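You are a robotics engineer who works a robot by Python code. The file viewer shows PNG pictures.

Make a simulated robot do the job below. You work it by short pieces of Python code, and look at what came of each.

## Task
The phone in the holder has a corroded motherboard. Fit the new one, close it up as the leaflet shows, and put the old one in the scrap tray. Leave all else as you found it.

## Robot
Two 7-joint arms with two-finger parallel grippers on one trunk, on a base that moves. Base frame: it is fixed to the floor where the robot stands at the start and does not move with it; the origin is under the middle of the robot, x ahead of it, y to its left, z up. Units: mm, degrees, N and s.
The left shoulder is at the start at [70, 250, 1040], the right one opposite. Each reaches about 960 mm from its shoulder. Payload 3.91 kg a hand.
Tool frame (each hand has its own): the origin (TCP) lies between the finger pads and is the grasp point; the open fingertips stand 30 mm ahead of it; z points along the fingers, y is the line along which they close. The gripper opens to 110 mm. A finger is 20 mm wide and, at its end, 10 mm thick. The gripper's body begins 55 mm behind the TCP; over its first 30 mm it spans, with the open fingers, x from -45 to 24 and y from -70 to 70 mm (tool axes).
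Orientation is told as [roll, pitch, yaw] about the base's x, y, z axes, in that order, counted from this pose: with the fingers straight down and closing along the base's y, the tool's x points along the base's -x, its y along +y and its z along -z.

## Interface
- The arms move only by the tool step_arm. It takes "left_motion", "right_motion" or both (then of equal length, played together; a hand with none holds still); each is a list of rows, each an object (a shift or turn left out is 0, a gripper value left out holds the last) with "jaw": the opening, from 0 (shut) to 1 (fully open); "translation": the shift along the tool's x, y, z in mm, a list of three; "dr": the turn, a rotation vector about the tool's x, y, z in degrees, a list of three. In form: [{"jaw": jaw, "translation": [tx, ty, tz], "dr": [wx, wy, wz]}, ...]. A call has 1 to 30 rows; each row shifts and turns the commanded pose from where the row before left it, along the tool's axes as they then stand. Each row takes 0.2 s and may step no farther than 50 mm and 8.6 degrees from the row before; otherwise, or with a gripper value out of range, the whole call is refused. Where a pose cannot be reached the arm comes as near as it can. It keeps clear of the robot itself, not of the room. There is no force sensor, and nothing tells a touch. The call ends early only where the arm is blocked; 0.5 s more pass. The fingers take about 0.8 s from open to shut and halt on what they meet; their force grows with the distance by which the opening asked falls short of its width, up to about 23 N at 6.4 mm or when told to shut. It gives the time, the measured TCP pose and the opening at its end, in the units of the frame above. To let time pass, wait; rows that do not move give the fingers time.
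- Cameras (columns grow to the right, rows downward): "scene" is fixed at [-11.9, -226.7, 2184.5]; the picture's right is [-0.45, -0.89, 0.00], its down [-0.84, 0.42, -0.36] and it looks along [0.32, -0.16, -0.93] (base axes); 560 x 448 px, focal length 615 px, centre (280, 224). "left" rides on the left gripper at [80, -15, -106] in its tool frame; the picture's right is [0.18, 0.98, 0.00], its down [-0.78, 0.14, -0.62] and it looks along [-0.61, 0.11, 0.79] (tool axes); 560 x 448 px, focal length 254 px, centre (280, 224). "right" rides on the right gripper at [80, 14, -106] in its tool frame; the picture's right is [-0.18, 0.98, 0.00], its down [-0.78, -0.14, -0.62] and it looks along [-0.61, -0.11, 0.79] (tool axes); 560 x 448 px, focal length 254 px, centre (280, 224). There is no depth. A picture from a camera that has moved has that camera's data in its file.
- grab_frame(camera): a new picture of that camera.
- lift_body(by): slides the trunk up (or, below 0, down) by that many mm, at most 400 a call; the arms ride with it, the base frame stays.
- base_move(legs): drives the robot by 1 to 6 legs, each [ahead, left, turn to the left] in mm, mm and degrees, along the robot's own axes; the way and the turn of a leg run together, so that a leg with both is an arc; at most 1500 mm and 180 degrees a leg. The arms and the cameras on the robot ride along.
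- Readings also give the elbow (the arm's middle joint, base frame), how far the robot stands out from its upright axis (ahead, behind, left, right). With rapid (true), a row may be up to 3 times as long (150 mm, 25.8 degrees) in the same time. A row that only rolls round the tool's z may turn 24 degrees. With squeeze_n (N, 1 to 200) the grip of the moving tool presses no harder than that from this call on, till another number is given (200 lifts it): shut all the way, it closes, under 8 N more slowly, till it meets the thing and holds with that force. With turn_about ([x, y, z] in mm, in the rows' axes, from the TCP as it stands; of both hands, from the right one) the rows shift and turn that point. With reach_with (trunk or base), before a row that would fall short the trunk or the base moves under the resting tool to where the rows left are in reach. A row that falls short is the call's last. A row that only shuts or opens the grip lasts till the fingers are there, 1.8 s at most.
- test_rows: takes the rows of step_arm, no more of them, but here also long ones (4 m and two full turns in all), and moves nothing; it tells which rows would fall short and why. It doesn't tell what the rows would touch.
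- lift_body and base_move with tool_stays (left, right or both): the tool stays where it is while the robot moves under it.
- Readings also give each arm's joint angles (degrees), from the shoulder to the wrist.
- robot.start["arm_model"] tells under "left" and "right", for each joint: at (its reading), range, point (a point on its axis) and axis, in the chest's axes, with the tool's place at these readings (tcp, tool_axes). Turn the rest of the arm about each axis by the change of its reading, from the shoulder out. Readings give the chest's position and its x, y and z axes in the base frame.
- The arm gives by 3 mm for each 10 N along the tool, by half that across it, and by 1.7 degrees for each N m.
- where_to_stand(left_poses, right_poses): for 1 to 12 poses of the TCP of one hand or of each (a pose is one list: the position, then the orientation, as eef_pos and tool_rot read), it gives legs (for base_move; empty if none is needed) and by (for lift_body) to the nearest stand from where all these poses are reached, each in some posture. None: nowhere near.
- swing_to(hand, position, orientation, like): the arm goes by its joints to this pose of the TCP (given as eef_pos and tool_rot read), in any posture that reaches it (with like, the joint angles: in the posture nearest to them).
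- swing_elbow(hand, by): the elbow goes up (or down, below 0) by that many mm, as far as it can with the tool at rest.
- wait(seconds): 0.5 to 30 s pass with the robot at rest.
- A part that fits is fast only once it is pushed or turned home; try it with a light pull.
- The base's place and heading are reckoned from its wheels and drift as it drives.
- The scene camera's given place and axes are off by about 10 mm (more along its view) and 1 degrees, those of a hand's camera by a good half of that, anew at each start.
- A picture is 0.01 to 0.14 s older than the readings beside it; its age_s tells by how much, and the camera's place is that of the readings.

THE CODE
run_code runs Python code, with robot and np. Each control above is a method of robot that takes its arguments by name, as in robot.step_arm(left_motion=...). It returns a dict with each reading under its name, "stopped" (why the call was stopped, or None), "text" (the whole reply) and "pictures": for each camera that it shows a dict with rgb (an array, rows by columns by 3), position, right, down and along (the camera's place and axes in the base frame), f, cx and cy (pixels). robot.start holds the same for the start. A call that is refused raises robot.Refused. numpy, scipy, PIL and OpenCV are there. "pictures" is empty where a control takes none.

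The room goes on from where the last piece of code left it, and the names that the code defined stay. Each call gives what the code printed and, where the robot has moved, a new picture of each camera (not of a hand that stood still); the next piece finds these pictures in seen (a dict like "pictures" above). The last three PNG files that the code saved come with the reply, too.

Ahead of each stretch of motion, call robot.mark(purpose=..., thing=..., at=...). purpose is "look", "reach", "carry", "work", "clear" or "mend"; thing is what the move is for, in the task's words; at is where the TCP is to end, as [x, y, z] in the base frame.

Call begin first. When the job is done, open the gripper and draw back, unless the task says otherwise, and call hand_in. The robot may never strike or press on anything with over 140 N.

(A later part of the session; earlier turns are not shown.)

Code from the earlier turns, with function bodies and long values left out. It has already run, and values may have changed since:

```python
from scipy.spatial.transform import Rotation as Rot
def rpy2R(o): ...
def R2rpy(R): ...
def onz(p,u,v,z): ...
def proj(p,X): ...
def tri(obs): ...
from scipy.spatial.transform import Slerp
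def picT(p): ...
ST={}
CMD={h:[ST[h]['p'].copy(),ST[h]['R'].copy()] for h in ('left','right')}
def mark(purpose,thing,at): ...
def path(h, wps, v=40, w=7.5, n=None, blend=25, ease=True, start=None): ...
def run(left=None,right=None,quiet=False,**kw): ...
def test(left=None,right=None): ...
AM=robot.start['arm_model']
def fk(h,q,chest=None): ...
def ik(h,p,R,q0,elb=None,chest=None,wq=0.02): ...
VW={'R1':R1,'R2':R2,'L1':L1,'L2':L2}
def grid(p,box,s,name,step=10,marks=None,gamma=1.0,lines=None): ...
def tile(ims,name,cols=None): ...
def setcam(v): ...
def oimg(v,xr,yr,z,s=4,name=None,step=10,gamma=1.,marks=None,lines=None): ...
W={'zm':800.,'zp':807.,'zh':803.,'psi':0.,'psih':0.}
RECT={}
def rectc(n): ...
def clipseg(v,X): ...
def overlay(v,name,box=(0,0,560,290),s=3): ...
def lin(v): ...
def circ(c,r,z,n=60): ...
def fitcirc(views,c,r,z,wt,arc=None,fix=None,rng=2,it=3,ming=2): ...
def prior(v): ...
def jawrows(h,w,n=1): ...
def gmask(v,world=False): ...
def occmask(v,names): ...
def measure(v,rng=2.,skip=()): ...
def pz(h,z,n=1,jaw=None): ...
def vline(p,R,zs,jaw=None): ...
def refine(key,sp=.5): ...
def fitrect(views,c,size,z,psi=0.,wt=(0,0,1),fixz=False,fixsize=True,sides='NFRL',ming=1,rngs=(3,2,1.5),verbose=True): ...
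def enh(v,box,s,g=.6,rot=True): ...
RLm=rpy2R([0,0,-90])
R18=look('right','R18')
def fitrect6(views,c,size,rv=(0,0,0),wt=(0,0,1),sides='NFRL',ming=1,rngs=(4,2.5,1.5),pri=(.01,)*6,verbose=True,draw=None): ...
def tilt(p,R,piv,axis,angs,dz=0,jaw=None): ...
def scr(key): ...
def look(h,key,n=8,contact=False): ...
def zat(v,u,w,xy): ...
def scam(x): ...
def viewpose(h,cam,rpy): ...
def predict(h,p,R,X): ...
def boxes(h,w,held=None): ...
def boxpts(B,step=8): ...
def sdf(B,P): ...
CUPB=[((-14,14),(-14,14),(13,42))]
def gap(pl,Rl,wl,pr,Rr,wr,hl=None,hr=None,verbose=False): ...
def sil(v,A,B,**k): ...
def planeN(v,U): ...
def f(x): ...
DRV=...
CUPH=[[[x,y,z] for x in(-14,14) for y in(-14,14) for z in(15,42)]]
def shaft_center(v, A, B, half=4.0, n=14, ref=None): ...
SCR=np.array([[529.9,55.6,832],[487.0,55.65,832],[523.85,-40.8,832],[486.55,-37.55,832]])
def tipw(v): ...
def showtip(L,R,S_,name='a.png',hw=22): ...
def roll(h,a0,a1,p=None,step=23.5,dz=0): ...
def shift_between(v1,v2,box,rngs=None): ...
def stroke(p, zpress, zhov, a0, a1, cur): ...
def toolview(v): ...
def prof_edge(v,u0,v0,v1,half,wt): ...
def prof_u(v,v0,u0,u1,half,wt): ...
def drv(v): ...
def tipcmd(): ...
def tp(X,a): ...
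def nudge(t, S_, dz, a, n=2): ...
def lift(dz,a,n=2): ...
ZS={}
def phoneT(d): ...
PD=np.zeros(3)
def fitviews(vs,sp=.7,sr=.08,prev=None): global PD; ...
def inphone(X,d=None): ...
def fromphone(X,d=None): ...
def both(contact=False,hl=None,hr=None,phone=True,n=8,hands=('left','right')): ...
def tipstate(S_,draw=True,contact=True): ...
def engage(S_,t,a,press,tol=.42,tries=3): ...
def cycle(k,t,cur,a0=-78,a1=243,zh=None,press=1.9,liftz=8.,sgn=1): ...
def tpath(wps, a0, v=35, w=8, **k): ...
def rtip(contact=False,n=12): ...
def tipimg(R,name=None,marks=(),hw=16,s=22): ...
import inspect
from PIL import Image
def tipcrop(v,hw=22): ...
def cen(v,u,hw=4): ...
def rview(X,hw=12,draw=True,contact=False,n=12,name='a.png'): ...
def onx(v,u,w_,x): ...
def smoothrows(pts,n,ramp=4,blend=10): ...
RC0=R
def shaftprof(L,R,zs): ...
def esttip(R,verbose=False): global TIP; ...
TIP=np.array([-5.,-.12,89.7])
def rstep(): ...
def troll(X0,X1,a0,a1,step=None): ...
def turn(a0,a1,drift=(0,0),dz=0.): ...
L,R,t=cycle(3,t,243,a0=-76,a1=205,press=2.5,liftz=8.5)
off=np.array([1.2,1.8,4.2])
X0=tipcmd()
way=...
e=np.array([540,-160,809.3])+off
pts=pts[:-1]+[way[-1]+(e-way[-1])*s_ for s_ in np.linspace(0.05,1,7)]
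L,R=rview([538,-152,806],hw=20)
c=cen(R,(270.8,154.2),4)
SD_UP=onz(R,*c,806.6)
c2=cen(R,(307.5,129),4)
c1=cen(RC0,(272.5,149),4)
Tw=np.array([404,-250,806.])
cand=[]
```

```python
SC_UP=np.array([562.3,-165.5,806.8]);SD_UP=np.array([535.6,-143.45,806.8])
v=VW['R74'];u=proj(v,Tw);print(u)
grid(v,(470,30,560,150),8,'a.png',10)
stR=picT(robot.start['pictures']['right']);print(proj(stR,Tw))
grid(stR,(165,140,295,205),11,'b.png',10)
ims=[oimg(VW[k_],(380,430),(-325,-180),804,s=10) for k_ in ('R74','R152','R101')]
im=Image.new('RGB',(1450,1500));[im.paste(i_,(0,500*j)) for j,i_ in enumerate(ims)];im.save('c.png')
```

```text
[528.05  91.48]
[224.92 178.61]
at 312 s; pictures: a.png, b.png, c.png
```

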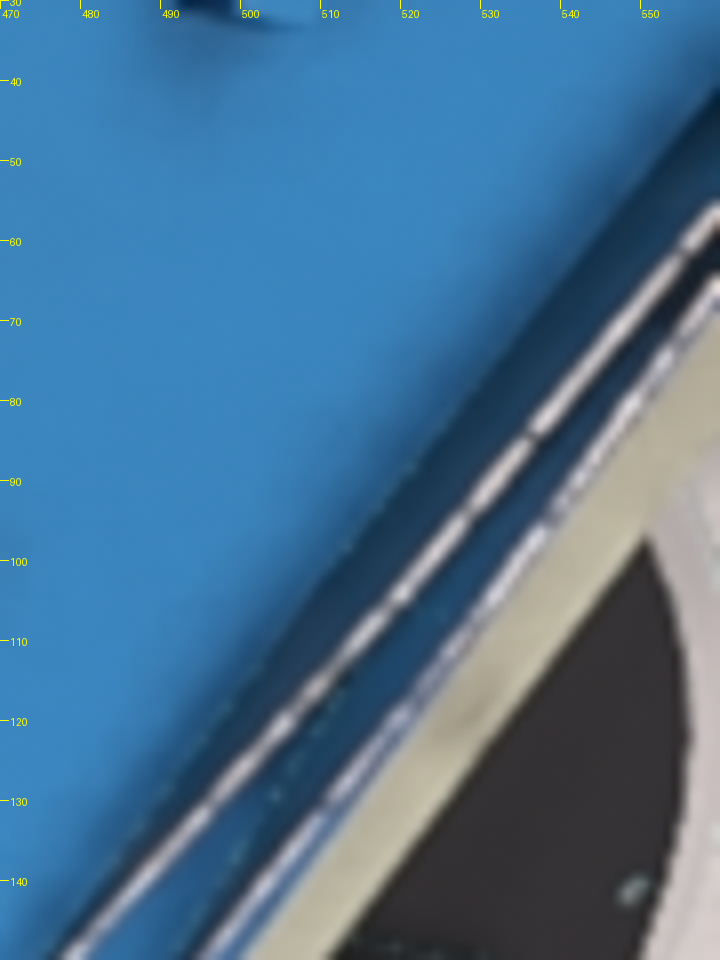

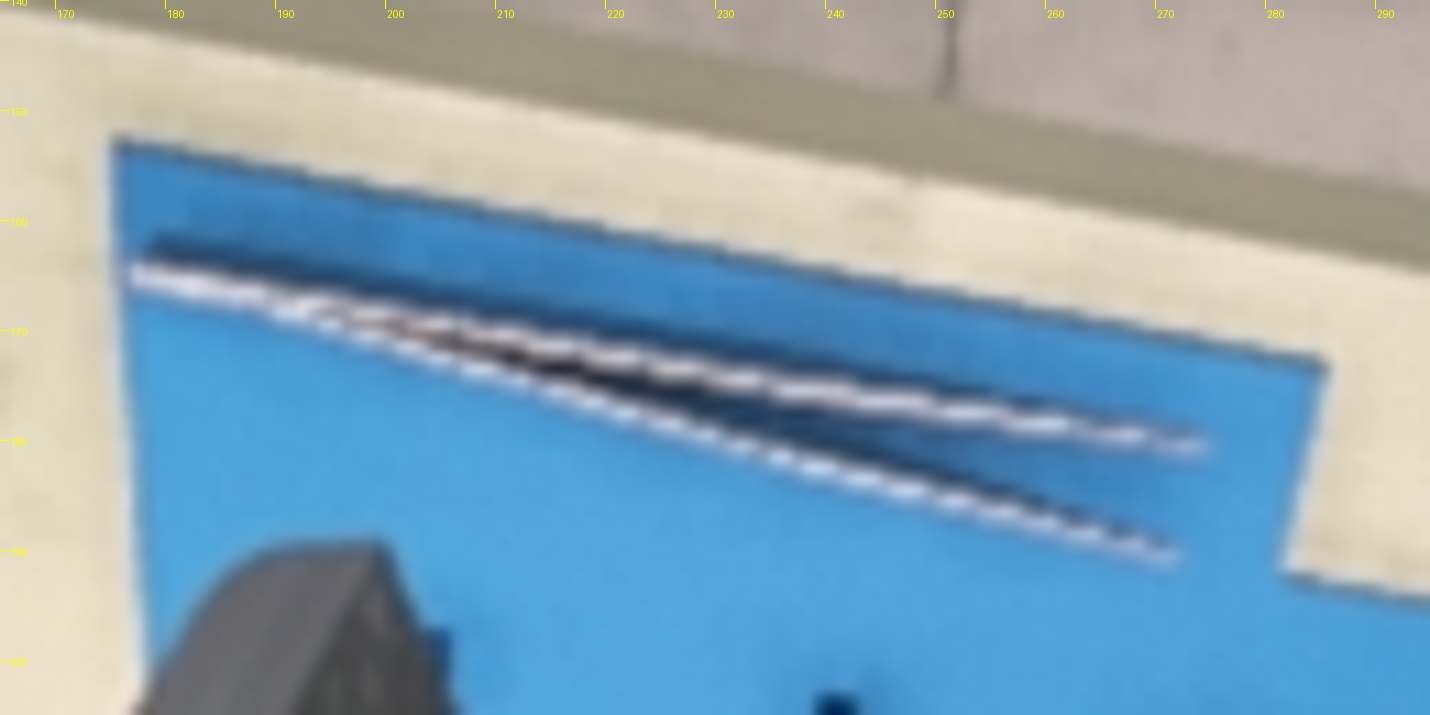

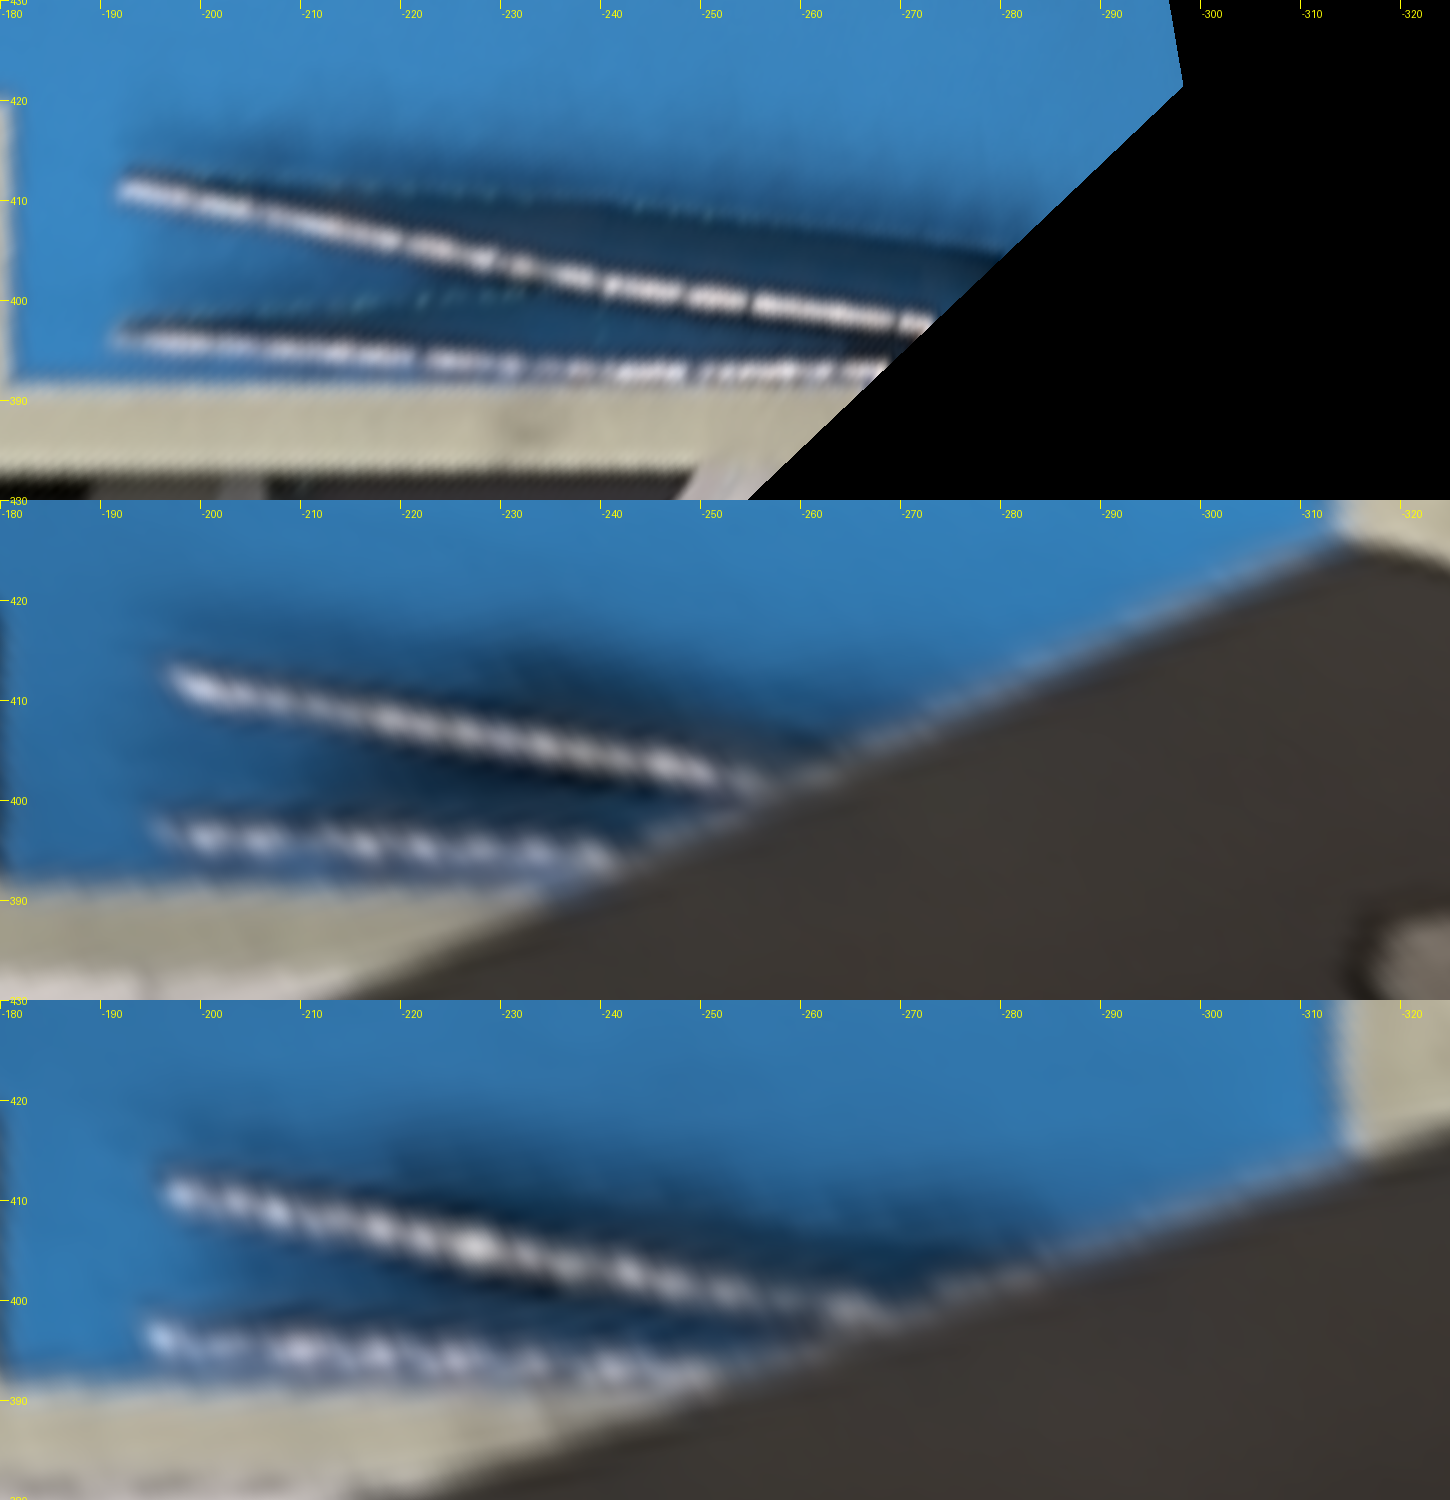

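```python
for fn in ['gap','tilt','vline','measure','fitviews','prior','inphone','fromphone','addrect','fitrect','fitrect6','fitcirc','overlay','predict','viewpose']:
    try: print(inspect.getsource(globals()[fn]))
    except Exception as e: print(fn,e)
print(CUPB,CUPH,DRV,R2rpy(RLm))
print({k_:v for k_,v in RECT.items()})
```

```text
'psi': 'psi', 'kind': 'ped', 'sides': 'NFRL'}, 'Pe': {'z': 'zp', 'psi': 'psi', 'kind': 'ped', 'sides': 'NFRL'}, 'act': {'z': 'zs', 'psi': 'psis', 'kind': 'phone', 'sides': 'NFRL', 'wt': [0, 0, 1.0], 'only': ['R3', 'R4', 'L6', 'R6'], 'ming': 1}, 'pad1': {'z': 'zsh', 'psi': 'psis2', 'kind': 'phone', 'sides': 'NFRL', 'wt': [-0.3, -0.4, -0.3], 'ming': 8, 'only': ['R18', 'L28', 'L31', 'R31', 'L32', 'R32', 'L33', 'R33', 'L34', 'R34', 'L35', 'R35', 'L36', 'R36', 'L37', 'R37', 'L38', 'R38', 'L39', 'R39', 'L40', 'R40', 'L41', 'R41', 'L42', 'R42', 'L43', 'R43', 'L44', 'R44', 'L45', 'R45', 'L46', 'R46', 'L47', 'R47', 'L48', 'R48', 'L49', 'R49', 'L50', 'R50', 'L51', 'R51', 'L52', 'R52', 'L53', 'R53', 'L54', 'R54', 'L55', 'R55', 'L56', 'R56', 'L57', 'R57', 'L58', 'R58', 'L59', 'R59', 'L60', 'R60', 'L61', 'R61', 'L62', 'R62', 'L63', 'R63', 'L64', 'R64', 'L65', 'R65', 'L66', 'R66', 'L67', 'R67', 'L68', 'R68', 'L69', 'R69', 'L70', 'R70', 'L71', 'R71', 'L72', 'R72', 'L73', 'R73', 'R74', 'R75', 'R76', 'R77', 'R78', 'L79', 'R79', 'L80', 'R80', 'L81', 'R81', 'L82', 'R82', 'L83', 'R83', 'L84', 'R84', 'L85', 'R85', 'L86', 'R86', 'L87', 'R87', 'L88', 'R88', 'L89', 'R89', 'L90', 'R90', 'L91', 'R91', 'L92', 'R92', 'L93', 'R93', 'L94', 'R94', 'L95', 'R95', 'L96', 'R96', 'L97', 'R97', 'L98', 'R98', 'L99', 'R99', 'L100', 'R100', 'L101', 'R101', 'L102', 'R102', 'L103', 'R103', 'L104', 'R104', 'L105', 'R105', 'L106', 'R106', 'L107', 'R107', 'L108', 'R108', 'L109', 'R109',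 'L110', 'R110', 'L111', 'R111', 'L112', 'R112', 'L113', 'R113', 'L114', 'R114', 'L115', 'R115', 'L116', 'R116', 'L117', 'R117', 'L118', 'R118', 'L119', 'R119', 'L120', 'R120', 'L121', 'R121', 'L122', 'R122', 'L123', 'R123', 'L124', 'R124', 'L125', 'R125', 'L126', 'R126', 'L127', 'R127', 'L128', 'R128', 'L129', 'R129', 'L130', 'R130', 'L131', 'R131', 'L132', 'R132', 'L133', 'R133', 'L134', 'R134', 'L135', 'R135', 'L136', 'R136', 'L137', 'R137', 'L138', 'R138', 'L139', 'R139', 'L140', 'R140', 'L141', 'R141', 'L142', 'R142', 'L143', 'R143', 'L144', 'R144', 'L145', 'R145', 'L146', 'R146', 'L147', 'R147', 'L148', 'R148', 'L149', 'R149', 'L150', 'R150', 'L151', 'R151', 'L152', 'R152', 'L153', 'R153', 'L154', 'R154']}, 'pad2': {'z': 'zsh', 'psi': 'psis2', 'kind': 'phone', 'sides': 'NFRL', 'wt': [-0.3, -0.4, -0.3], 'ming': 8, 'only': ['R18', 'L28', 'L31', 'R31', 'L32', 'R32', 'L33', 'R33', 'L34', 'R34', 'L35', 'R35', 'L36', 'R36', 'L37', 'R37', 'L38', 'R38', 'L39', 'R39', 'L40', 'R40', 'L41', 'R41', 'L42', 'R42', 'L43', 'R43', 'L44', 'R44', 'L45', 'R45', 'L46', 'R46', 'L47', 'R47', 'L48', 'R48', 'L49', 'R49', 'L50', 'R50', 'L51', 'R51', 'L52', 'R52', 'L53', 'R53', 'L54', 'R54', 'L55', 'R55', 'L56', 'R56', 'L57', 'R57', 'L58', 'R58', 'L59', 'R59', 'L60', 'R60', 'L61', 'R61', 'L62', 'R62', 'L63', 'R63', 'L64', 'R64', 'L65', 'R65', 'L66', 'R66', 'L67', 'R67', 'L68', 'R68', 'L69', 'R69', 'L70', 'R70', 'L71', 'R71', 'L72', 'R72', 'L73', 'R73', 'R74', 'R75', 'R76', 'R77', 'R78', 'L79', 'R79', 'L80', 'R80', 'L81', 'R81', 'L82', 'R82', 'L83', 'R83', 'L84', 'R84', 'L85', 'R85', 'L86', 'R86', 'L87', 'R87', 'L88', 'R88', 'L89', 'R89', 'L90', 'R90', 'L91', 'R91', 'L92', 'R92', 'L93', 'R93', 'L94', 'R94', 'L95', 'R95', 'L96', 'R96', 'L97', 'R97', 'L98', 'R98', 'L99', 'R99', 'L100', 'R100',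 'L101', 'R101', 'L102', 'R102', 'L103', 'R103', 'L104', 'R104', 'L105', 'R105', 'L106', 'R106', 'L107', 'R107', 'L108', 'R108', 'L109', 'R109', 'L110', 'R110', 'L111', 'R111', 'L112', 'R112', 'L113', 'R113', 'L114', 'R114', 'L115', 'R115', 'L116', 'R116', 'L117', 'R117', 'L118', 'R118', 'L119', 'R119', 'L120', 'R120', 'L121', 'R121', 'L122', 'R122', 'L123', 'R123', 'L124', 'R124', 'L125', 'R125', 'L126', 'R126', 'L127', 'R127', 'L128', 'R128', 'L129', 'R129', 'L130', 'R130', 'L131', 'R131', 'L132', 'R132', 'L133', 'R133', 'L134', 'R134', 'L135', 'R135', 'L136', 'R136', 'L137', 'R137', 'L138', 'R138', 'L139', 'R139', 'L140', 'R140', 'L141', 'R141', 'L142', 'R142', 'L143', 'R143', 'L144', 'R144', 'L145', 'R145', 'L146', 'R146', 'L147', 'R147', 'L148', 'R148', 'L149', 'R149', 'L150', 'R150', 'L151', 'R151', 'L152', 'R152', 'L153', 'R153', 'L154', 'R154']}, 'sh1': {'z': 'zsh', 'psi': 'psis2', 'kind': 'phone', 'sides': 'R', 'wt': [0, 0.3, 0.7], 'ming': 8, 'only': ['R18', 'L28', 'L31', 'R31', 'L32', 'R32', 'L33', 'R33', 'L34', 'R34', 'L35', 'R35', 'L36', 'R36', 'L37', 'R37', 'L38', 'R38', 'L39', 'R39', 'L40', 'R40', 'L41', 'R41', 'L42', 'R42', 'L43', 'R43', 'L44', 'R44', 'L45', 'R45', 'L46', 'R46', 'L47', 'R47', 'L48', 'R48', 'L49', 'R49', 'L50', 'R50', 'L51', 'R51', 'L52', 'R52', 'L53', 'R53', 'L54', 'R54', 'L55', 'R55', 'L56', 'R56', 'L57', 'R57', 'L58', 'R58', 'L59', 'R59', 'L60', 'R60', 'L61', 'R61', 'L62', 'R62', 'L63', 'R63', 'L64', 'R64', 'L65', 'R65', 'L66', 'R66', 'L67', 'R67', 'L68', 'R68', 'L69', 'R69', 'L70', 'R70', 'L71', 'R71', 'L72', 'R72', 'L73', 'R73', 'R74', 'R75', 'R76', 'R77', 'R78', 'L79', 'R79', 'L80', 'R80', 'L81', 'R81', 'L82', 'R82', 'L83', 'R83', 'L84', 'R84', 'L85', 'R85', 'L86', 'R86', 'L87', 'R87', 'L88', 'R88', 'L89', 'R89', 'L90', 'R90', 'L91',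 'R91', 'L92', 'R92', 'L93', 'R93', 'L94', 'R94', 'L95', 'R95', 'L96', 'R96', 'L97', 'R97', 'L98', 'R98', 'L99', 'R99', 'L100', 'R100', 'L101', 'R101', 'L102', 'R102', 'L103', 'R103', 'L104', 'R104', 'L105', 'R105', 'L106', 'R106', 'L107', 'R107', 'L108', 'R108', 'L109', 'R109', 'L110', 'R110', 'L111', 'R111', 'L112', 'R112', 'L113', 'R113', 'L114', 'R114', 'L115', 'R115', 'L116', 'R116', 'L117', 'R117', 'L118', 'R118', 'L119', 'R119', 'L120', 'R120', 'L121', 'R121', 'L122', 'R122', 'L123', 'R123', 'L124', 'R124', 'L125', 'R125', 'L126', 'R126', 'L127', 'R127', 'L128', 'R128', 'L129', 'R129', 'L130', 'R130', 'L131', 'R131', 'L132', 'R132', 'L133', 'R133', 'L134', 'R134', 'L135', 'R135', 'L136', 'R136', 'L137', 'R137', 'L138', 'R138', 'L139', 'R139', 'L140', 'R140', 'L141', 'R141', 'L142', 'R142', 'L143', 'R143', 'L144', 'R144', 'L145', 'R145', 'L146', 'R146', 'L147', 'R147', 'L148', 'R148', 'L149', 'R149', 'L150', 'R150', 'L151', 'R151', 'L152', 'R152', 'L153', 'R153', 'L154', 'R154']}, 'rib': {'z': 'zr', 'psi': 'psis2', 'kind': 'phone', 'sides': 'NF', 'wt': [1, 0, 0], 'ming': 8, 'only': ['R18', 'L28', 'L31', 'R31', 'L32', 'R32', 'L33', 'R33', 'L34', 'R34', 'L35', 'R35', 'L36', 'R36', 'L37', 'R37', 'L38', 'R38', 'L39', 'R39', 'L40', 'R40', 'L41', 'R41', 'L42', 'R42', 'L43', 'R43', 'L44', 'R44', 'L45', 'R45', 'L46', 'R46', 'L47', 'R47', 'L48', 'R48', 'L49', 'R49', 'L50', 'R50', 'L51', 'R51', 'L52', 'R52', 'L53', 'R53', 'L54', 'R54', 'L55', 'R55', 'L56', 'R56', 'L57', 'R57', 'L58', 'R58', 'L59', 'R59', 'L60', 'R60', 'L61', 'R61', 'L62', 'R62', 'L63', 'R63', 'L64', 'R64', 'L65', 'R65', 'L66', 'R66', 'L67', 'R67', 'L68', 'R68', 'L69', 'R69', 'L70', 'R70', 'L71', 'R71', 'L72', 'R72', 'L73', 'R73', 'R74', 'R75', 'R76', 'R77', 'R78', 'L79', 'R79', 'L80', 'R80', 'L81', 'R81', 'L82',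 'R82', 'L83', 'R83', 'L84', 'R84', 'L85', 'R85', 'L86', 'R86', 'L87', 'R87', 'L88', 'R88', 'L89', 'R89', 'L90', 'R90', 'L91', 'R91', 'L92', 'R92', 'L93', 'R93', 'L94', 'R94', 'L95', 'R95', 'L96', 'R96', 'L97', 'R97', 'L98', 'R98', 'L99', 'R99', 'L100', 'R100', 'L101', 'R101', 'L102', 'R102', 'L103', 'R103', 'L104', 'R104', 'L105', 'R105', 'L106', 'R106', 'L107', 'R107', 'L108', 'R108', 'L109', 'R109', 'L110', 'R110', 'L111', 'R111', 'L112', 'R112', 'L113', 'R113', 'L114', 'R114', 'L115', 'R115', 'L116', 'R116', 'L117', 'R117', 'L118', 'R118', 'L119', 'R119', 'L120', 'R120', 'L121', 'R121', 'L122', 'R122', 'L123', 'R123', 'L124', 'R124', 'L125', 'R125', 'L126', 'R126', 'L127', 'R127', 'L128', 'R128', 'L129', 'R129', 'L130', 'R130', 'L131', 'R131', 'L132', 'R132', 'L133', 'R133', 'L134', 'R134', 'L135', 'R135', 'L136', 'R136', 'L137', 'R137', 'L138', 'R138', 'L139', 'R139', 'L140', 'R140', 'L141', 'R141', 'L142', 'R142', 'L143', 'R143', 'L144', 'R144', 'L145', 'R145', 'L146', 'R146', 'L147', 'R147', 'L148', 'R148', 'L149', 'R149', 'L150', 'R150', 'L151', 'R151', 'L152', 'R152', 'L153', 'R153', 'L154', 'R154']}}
at 312 s; pictures: none, as the robot has not moved
```

```python
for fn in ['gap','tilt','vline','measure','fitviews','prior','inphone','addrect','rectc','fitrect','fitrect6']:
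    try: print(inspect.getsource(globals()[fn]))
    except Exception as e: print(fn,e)
print(CUPB,CUPH,DRV,R2rpy(RLm))
print({k_:(v['kind'],v['sides'],v['z']) for k_,v in RECT.items()})
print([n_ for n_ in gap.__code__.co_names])
```

```text
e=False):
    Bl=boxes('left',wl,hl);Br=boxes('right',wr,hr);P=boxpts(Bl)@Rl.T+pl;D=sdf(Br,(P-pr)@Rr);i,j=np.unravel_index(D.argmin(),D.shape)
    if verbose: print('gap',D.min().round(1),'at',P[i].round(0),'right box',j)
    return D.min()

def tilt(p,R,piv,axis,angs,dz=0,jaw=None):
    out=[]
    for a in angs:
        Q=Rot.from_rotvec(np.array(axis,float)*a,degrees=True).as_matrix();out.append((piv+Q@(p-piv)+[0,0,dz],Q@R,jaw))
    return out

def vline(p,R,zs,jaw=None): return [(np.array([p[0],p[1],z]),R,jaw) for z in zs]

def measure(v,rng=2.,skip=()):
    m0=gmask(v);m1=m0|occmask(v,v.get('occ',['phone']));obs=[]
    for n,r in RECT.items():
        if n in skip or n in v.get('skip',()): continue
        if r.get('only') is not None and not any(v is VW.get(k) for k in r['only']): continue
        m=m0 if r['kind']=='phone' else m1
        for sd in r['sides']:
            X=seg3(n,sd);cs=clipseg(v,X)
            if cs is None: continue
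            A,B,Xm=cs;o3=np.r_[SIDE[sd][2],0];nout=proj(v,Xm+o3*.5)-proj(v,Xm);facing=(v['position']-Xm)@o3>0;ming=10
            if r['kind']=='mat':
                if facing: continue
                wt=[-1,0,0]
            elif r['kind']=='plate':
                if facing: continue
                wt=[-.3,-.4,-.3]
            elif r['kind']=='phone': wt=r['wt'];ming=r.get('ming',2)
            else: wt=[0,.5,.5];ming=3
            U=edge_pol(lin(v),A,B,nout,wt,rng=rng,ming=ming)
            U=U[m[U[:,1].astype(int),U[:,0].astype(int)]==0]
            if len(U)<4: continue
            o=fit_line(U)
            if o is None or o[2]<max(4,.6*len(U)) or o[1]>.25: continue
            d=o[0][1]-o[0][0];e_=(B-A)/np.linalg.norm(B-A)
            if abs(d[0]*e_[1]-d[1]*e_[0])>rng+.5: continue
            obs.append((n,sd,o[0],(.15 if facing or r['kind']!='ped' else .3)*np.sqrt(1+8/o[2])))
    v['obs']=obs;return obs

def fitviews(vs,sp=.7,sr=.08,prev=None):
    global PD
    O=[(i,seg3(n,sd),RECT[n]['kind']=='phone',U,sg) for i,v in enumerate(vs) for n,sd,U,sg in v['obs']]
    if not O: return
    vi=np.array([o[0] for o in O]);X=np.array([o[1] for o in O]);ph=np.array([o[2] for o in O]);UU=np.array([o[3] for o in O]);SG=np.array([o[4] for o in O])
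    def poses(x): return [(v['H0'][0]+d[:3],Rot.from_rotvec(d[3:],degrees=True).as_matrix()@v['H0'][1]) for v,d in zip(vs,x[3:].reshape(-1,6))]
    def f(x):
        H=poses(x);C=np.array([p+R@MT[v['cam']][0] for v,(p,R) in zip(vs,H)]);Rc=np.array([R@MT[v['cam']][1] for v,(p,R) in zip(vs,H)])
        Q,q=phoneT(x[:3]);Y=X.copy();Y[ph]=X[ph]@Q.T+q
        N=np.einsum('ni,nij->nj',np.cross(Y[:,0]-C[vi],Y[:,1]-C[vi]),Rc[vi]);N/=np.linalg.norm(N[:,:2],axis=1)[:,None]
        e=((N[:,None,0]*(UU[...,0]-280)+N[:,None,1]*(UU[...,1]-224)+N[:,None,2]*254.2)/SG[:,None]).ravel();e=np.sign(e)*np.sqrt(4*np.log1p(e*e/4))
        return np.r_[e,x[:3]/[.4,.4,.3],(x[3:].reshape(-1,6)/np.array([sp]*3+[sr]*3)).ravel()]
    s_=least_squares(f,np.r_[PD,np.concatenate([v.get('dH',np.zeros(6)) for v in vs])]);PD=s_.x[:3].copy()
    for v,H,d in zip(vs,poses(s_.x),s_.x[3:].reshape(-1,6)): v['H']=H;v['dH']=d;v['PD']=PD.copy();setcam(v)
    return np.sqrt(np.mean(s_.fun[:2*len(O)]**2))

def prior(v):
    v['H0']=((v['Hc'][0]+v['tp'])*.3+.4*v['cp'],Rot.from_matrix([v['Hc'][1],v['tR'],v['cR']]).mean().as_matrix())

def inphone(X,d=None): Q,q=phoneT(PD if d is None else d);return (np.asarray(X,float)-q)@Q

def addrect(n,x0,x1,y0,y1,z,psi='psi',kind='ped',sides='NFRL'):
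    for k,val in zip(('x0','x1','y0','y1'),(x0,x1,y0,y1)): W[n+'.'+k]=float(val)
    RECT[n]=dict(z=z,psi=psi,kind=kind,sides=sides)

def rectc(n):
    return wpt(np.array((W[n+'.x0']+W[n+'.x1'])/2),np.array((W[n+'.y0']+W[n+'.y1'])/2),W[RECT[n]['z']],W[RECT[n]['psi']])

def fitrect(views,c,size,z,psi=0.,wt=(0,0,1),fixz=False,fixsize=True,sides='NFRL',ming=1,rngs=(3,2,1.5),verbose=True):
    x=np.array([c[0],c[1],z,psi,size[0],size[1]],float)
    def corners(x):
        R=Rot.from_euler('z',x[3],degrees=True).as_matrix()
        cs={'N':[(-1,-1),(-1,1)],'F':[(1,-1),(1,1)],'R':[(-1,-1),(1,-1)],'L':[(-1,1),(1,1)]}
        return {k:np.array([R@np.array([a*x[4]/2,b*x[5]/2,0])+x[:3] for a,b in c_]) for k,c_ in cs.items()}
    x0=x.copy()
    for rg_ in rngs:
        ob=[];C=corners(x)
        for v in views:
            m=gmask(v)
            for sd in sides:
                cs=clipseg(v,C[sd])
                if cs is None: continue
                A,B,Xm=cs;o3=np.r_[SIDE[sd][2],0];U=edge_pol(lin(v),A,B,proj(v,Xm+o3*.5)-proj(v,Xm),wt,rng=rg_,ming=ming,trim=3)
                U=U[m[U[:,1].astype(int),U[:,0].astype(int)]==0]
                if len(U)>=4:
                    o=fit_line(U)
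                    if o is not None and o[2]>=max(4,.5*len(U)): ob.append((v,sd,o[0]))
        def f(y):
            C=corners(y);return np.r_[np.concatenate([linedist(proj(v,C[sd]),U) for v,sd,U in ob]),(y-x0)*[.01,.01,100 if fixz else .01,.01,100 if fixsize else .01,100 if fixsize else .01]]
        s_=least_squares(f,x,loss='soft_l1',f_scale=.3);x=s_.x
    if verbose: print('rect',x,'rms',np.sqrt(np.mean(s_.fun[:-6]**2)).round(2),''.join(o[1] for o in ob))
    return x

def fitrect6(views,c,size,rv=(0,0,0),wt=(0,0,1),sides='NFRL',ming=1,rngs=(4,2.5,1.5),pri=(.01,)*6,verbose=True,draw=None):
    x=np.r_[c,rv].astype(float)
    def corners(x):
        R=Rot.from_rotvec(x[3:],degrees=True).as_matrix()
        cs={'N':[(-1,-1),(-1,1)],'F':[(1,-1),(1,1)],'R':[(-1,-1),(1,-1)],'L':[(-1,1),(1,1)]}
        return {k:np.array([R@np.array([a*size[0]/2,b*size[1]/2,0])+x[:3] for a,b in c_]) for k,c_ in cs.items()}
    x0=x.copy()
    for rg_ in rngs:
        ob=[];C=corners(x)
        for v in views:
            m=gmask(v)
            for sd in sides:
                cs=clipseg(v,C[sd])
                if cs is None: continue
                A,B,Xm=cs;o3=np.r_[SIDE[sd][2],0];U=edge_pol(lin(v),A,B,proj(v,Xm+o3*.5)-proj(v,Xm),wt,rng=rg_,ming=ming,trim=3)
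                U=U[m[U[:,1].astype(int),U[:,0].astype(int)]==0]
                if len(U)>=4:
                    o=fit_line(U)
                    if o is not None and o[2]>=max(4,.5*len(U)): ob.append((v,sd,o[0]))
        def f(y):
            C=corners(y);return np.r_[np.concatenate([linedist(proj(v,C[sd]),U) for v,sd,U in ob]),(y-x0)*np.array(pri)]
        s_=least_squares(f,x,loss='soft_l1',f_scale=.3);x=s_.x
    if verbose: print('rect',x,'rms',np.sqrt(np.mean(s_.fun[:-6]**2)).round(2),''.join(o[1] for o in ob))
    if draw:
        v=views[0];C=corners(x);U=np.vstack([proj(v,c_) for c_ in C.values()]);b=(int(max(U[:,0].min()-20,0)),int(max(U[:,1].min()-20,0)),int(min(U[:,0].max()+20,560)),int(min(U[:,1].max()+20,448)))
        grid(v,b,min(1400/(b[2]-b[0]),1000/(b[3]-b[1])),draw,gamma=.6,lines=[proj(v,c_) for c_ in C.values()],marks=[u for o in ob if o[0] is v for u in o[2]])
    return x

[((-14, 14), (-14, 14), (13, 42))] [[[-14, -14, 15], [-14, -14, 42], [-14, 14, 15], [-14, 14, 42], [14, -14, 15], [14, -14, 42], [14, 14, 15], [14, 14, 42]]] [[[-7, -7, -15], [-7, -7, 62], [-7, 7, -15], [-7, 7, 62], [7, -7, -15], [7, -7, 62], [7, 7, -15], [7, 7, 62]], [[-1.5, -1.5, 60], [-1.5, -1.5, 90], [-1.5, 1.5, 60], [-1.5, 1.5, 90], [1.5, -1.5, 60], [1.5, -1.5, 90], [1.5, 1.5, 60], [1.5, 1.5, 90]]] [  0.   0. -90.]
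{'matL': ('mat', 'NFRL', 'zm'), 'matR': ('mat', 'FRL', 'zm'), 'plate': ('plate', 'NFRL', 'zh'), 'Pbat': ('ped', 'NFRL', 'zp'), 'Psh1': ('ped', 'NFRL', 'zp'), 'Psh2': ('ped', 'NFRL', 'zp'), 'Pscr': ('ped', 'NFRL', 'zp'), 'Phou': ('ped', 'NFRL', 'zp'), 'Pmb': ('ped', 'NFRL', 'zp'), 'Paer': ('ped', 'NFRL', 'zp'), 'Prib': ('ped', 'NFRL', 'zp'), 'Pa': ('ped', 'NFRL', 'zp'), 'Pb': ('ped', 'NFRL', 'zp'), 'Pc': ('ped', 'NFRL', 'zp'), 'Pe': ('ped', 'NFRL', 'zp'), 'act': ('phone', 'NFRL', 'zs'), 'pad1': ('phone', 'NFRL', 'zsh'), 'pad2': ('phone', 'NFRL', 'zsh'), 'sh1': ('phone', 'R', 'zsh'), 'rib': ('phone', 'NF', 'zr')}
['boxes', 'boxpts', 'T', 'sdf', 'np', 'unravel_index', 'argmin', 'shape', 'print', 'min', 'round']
at 312 s; pictures: none, as the robot has not moved
```

```python
for n_ in ('Pbat','Psh1','Psh2','Pscr','Phou','Pmb','Paer','Prib','Pa','Pb','Pc','Pe'): print(n_,[round(W[n_+'.'+s_],1) for s_ in ('x0','x1','y0','y1')])
print(W['psi'],W['zsh'],W['zr'],W['zp'],W['psis2'])
RH=rpy2R([0,-48,90]);pH=np.array([508.3,-19.3,851.1])
for yy in (63.,-29.5):
  for dy in (-45,-35,-28,-22):
    print(yy,dy,gap(np.array([508.3,yy,873.]),RLm,19,np.array([508.3,yy+dy,853.]),RH,66,CUPB,[]))
oimg(R18,(470,546),(-56,96),831.4,s=10,name='a.png')
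```

```text
Pbat [453.9, 483.4, 329.9, 368.7]
Psh1 [450.9, 486.3, 256.5, 282.2]
Psh2 [450.9, 486.3, 190.8, 207.9]
Pscr [533.9, 573.0, 280.8, 367.7]
Phou [613.9, 654.0, 280.7, 367.8]
Pmb [531.4, 565.6, 187.1, 201.6]
Paer [596.3, 600.5, 181.5, 212.0]
Prib [640.0, 647.0, 173.5, 223.6]
Pa [563.3, 573.7, -133.9, -127.0]
Pb [500.6, 516.6, -133.3, -127.6]
Pc [504.0, 513.2, -186.2, -174.7]
Pe [444.9, 452.3, -134.3, -126.5]
0.02589651774751422 831.4222652662348 830.4084952426658 810.665416010672 -0.021329786113537502
63.0 -45 11.766262174837342
63.0 -35 4.0445558472159675
63.0 -28 -0.6393583972960428
63.0 -22 -4.6541420354491905
-29.5 -45 11.766262174837342
-29.5 -35 4.0445558472159675
-29.5 -28 -0.6393583972960428
-29.5 -22 -4.6541420354491905
at 312 s; pictures: a.png
```

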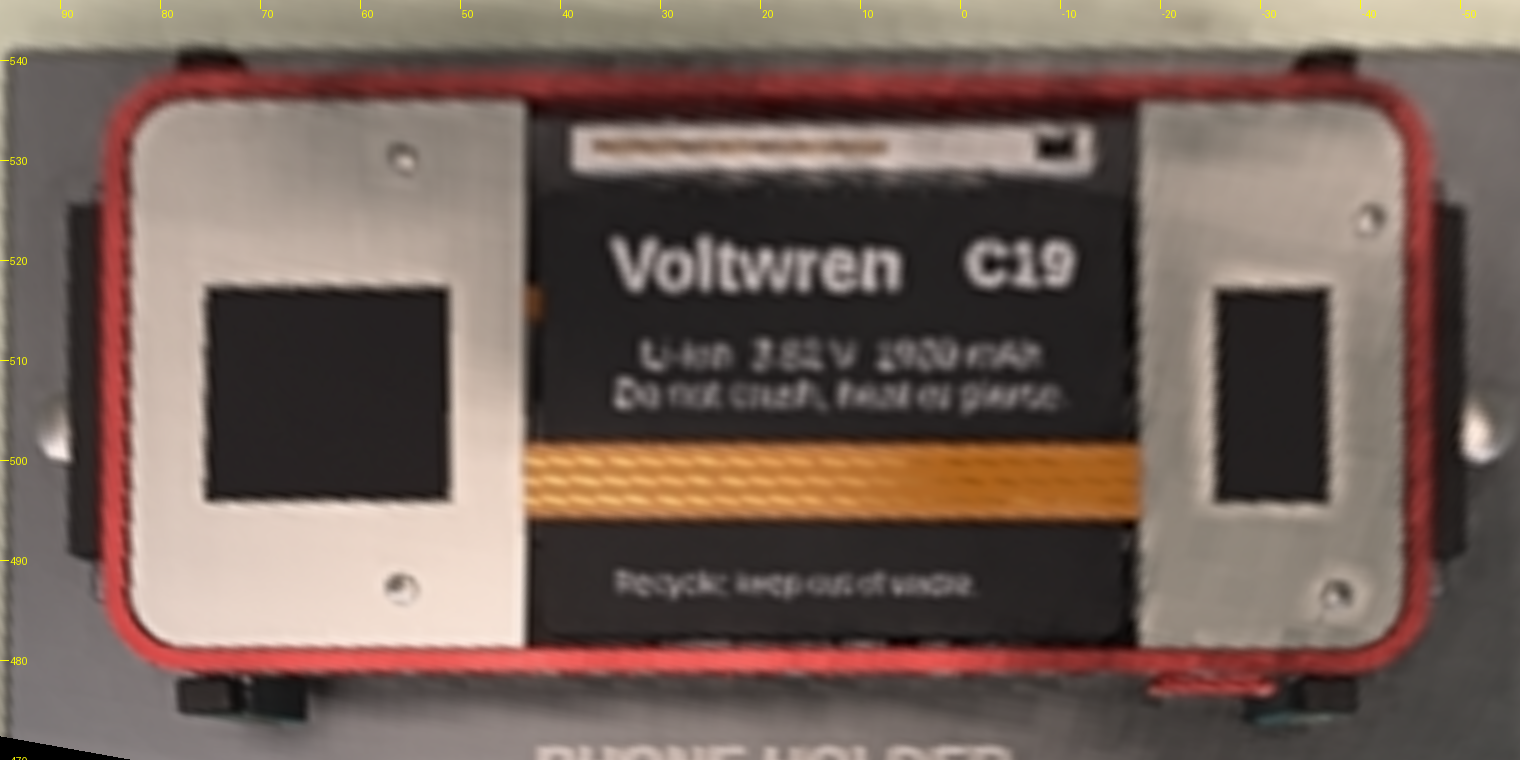

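```python
am=robot.start['arm_model']['right'];print([j['range'] for j in am['joints']] if 'joints' in am else am.keys())
def Rtop(p_,yaw=-90): return rpy2R([0,p_,yaw])
for p_ in (55,60,65):
  for dy in (0,-5,-10):
    Rr=Rtop(p_);tipc=np.array([468.6,270+dy,813.]);pr=tipc-Rr[:,2]*30
    B=boxpts(boxes('right',62,[]))@Rr.T+pr
    print(p_,dy,round(gap(np.array([468.6,270,852.8]),RLm,19,pr,Rr,62,CUPB,[]),1),'lowest',B[:,2].min().round(1),B[B[:,1]<225][:,2].min().round(1),B[B[:,1]<100][:,2].min().round(1))
```

```text
dict_keys(['at', 'range', 'point', 'axis', 'slides', 'tcp', 'tool_axes'])
55 0 -5.8 lowest 804.8 824.9 872.2
55 -5 -1.7 lowest 804.8 824.9 867.9
55 -10 2.4 lowest 804.8 824.9 863.6
60 0 5.1 lowest 804.3 816.5 853.0
60 -5 9.9 lowest 804.3 816.5 849.2
60 -10 11.5 lowest 804.3 816.5 845.5
65 0 11.5 lowest 803.9 808.1 837.7
65 -5 11.5 lowest 803.9 808.1 834.5
65 -10 11.5 lowest 803.9 808.1 831.4
at 312 s; pictures: none, as the robot has not moved
```

```python
print(AM['right']['range'])
def chain(h,poses,q0=None,n=8,show_=True):
    q=ST[h]['q'].copy() if q0 is None else q0.copy();p0,R0=CMD[h] if q0 is None else fk(h,q)[:2]
    for p1,R1 in poses:
        sl=Slerp([0,1],Rot.from_matrix([R0,R1]));worst=0
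        for s_ in np.linspace(0,1,n+1)[1:]:
            q,e,pts=ik(h,p0+(p1-p0)*s_,sl([s_]).as_matrix()[0],q);worst=max(worst,e)
        if show_: print(np.round(p1),np.round(R2rpy(R1)),'q',np.round(q),'err',round(worst,1),'elbow',np.round(pts[3]),'wrist',np.round(pts[5]))
        p0,R0=p1,R1
    return q
stand=np.array([563.4,-345.1,0])
q=chain('right',[(np.array([550,-250,960.]),rpy2R([0,0,100])),(stand+[0,0,965],rpy2R([0,0,0])),(stand+[0,0,895],rpy2R([0,0,0])),(stand+[0,0,950],rpy2R([0,0,0])),(np.array([500,-100,930.]),rpy2R([0,35,-70])),(np.array([468.6,150,880.]),Rtop(60)),(np.array([468.6,240,828.]),Rtop(60)),(np.array([468.6,170,828.]),Rtop(60)),(np.array([508.3,-25,850.]),Rtop(60))])
print()
q=chain('right',[(np.array([550,-250,960.]),rpy2R([0,0,130])),(stand+[0,0,965],rpy2R([0,0,90])),(stand+[0,0,895],rpy2R([0,0,90])),(np.array([500,-100,930.]),rpy2R([0,-35,90])),(np.array([468.6,240,833.]),RH),(pH,RH)])
```

```text
[[-66.0, 170.0], [-23.0, 147.0], [-147.0, 147.0], [2.0, 144.0], [-164.0, 164.0], [-115.0, 115.0], [-172.0, 172.0]]
[ 550. -250.  960.] [  0.   0. 100.] q [ 103.   49. -116.  109.   93.  -72.  -43.] err 0.0 elbow [ 343. -535. 1265.] wrist [ 550. -250. 1150.]
[ 563. -345.  965.] [0. 0. 0.] q [ 106.   58. -120.  104.   95.  -73.   44.] err 0.0 elbow [ 294. -574. 1265.] wrist [ 563. -345. 1155.]
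[ 563. -345.  895.] [0. 0. 0.] q [  99.   56. -122.  102.   90.  -65.   44.] err 0.0 elbow [ 309. -566. 1240.] wrist [ 563. -345. 1085.]
[ 563. -345.  950.] [0. 0. 0.] q [ 105.   58. -120.  104.   94.  -71.   44.] err 0.0 elbow [ 297. -573. 1259.] wrist [ 563. -345. 1140.]
[ 500. -100.  930.] [  0.  35. -70.] q [  95.   43. -116.  108.  120.  -46.  116.] err 0.0 elbow [ 377. -504. 1228.] wrist [ 537. -202. 1086.]
[469. 150. 880.] [  0.  60. -90.] q [  87.   14. -124.  102.  120.    4.  140.] err 0.0 elbow [ 464. -324. 1178.] wrist [469. -15. 975.]
[469. 240. 828.] [  0.  60. -90.] q [  80.    1. -123.   87.  120.    4.  141.] err 0.0 elbow [ 464. -234. 1127.] wrist [469.  75. 923.]
[469. 170. 828.] [  0.  60. -90.] q [  78.   11. -121.   95.  116.    2.  138.] err 0.0 elbow [ 458. -308. 1121.] wrist [469.   5. 923.]
[508. -25. 850.] [  0.  60. -90.] q [ 64.  42. -97. 103. 123. -25. 111.] err 0.0 elbow [ 349. -499. 1072.] wrist [ 508. -190.  945.]

[ 550. -250.  960.] [  0.   0. 130.] q [ 103.   49. -116.  109.   93.  -72.  -73.] err 0.0 elbow [ 343. -535. 1265.] wrist [ 550. -250. 1150.]
[ 563. -345.  965.] [ 0.  0. 90.] q [ 105.   58. -118.  104.   94.  -73.  -46.] err 0.0 elbow [ 293. -575. 1260.] wrist [ 563. -345. 1155.]
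[ 563. -345.  895.] [ 0.  0. 90.] q [  98.   56. -121.  102.   90.  -66.  -46.] err 0.0 elbow [ 308. -568. 1236.] wrist [ 563. -345. 1085.]
[ 500. -100.  930.] [  0. -35.  90.] q [  90.   48. -109.  115.  100.  -41.  -32.] err 0.0 elbow [ 354. -529. 1202.] wrist [ 500. -209. 1086.]
[469. 240. 833.] [  0. -48.  90.] q [  71.    4. -106.   88.   71.  -25.   -0.] err 0.0 elbow [ 450. -253. 1076.] wrist [469.  99. 960.]
[508. -19. 851.] [  0. -48.  90.] q [  73.   39. -104.  105.  101.  -27.  -41.] err 0.0 elbow [ 379. -482. 1109.] wrist [ 508. -161.  978.]
at 312 s; pictures: none, as the robot has not moved
```

```python
ang=np.degrees(np.arctan2(-TIP[0],TIP[2]+11.5));Rc_=Rot.from_euler('y',ang,degrees=True).as_matrix()
Rst=rpy2R([0,0,0])@Rc_
offR=np.array([1.6,2.2,4.1])
tipS=np.array([563.4,-345.1,872.])
pS=tipS-Rst@TIP+offR
p0=CMD['right'][0]
r1=path('right',[(p0+[0,-3,25],rpy2R([0,0,195])),(np.array([556,-290,972.]),rpy2R([0,0,130])),(pS+[0,0,2],rpy2R([0,0,100])@Rc_)],v=30,w=8.4,blend=15)
pe,Re,_=r1[-1]
r1+=[(pe,rpy2R([0,0,100])@Rc_@Rot.from_euler('z',0,degrees=True).as_matrix(),None)][:0]
# roll about the tool's own z for the rest, then trim the tilt
Rm=rpy2R([0,0,100]);r1=path('right',[(p0+[0,-3,25],rpy2R([0,0,195])),(np.array([556,-290,972.]),rpy2R([0,0,130])),(pS+[0,0,4],Rm)],v=30,w=8.4,blend=15)
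r1+=[(pS+[0,0,4],rpy2R([0,0,a]),None) for a in (77,54,31,8)]+[(pS+[0,0,1],rpy2R([0,0,2])@Rc_,None),(pS,Rst,None)]
RLf=rpy2R([0,0,-180])
pl=np.array([508.3,65,882.])
l1=path('left',[(np.array([560,125,905.]),rpy2R([0,-32,-100])),(pl+[4,6,12],rpy2R([0,-4,-168])),(pl,RLf)],v=25,w=7.5,n=len(r1),blend=15)
print(len(r1),min(gap(a[0],a[1],19,b[0],b[1],13,CUPB,[]) for a,b in zip(l1,r1)))
print(min((boxpts(boxes('left',19,CUPB))@a[1].T+a[0])[:,2].min() for a in l1))
test(left=l1,right=r1)
print(CMD['left'][0]-ST['left']['p'])
```

```text
20 215.10459822089712
840.0
every row is in reach
[ 0.77 -0.33 -0.9 ]
at 312 s; pictures: scene
```

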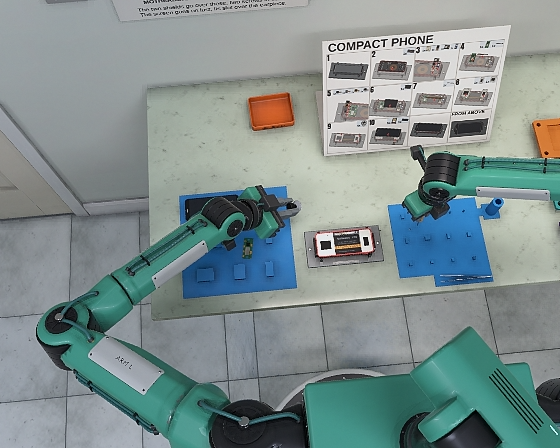

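```python
mark('carry','screwdriver (back to its stand)',pS)
run(left=l1,right=r1)
L,R=both(hl=CUPH,hr=DRV);esttip(R,True);print('tip',tipw(R),'left',L['H'][0],R2rpy(L['H'][1]),PD)
top=np.array([563.4,-345.1,862.])
def circ(c,r,n=40): return np.array([c+[r*np.cos(a),r*np.sin(a),0] for a in np.linspace(0,2*np.pi,n)])
u=proj(R,top);hw=30
im1=grid(R,(int(u[0]-hw),int(u[1]-hw),int(u[0]+hw),int(u[1]+hw)),800/(2*hw),None,10,marks=[u,proj(R,tipw(R))],lines=[proj(R,circ(top,7.5))])
cup=L['H'][0]+L['H'][1]@[0,0,41.6];print(cup)
u=proj(L,cup);hw=80
im2=grid(L,(int(u[0]-hw),int(u[1]-hw),int(u[0]+hw),int(u[1]+hw)),800/(2*hw),None,10,lines=[proj(L,circ(cup,14)),proj(L,circ(np.r_[cup[:2],831.4],14))])
tile([im1,im2],'a.png')
```

```text
left p [507.21  65.27 882.6 ] rpy [ -0.4   0.1 179.7] w 18.4 err [-1.09  0.27  0.6 ] [ 0.4 -0.1 -0.3] q [ 81.  28. -98. 108.  78. -81. -99.] e [ 425.  426. 1140.]
right p [ 561.45 -344.47  962.2 ] rpy [ 0.   3.1 -0.2] w 12.8 err [-2.93 -1.69 -3.76] [ 0.    0.04 -0.2 ] q [ 108.   57. -120.  104.   98.  -75.   43.] e [ 295. -572. 1261.]
chest [   6.42    2.26 1200.3 ] t 317.3
169.5864033670644 -5.276899183801376
tip [ 561.87 -344.86  872.33] left [507.63  64.69 882.36] [ -0.27   0.07 179.77] [0.17 0.25 0.34]
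[507.68  64.89 840.76]
at 317 s; pictures: scene, right, left, a.png
```

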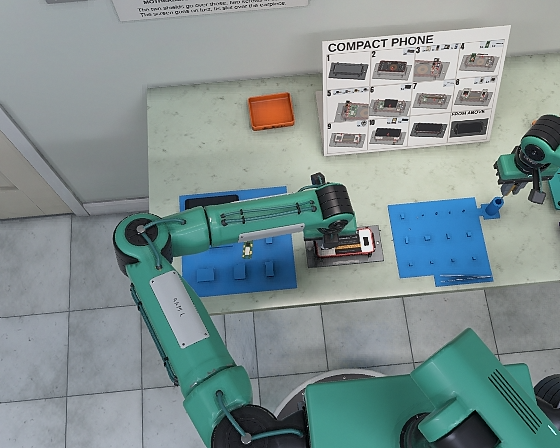

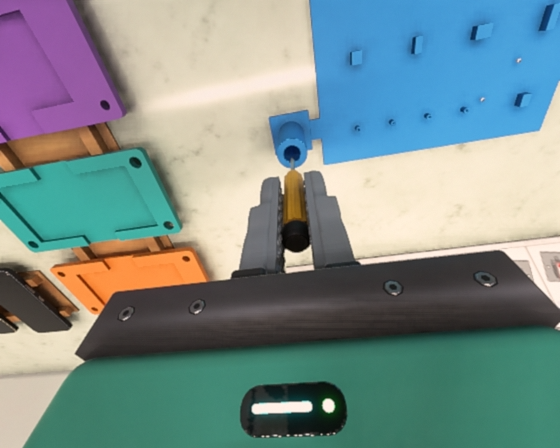

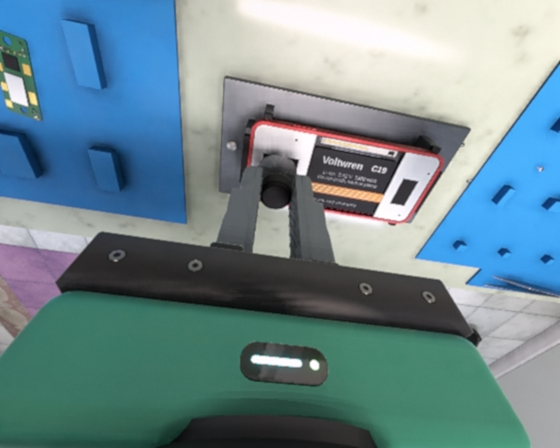

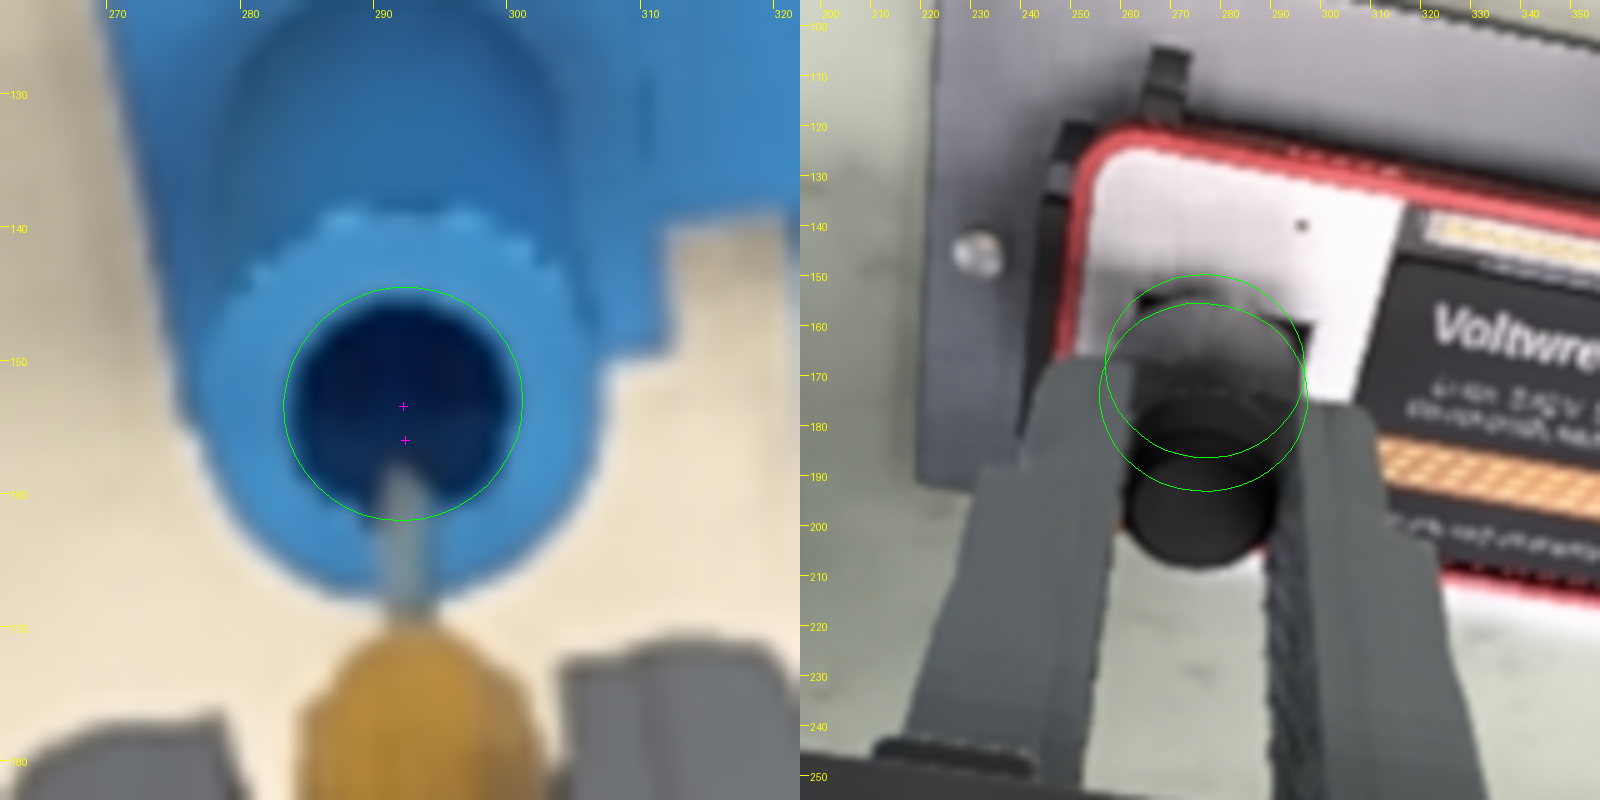

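```python
d=np.array([563.3,-345.1,0])-tipw(R);d[2]=0
p0=CMD['right'][0]+d;dz=tipw(R)[2]-805.6
rr=[(p0-[0,0,z],Rst,None) for z in (4,14,25,33,41,50,59,dz-2,dz)]
pl0=CMD['left'][0]+[.3,0,0]
ll=vline(pl0,RLf,[880.5,878,875.5,873.5,872,871,870.2,870.,870.])
mark('carry','screwdriver (back to its stand)',rr[-1][0])
run(left=ll,right=rr)
L,R=both(contact='left',hl=CUPH,hr=DRV);esttip(R,True);print('tip',tipw(R),'left',L['H'][0],R2rpy(L['H'][1]),PD)
```

```text
left p [507.09  64.47 875.4 ] rpy [ -0.3   0.2 179.7] w 18.4 err [-1.51 -0.53  5.4 ] [ 0.3 -0.2 -0.3] q [  81.   28. -100.  107.   78.  -79.  -99.] e [ 432.  423. 1139.]
right p [ 562.91 -345.2   894.6 ] rpy [-0.1  3.1 -0.2] w 12.8 err [-2.9  -2.18 -4.63] [-0.1   0.04 -0.19] q [ 101.   55. -122.  101.   94.  -68.   43.] e [ 313. -562. 1236.]
chest [   5.34    2.27 1200.1 ] t 319.4
170.11606575117034 -5.852864676112731
tip [ 564.22 -344.74  805.57] left [508.09  64.86 874.13] [ -0.25   0.23 179.76] [0.09 0.14 0.39]
at 319 s; pictures: scene, right, left
```

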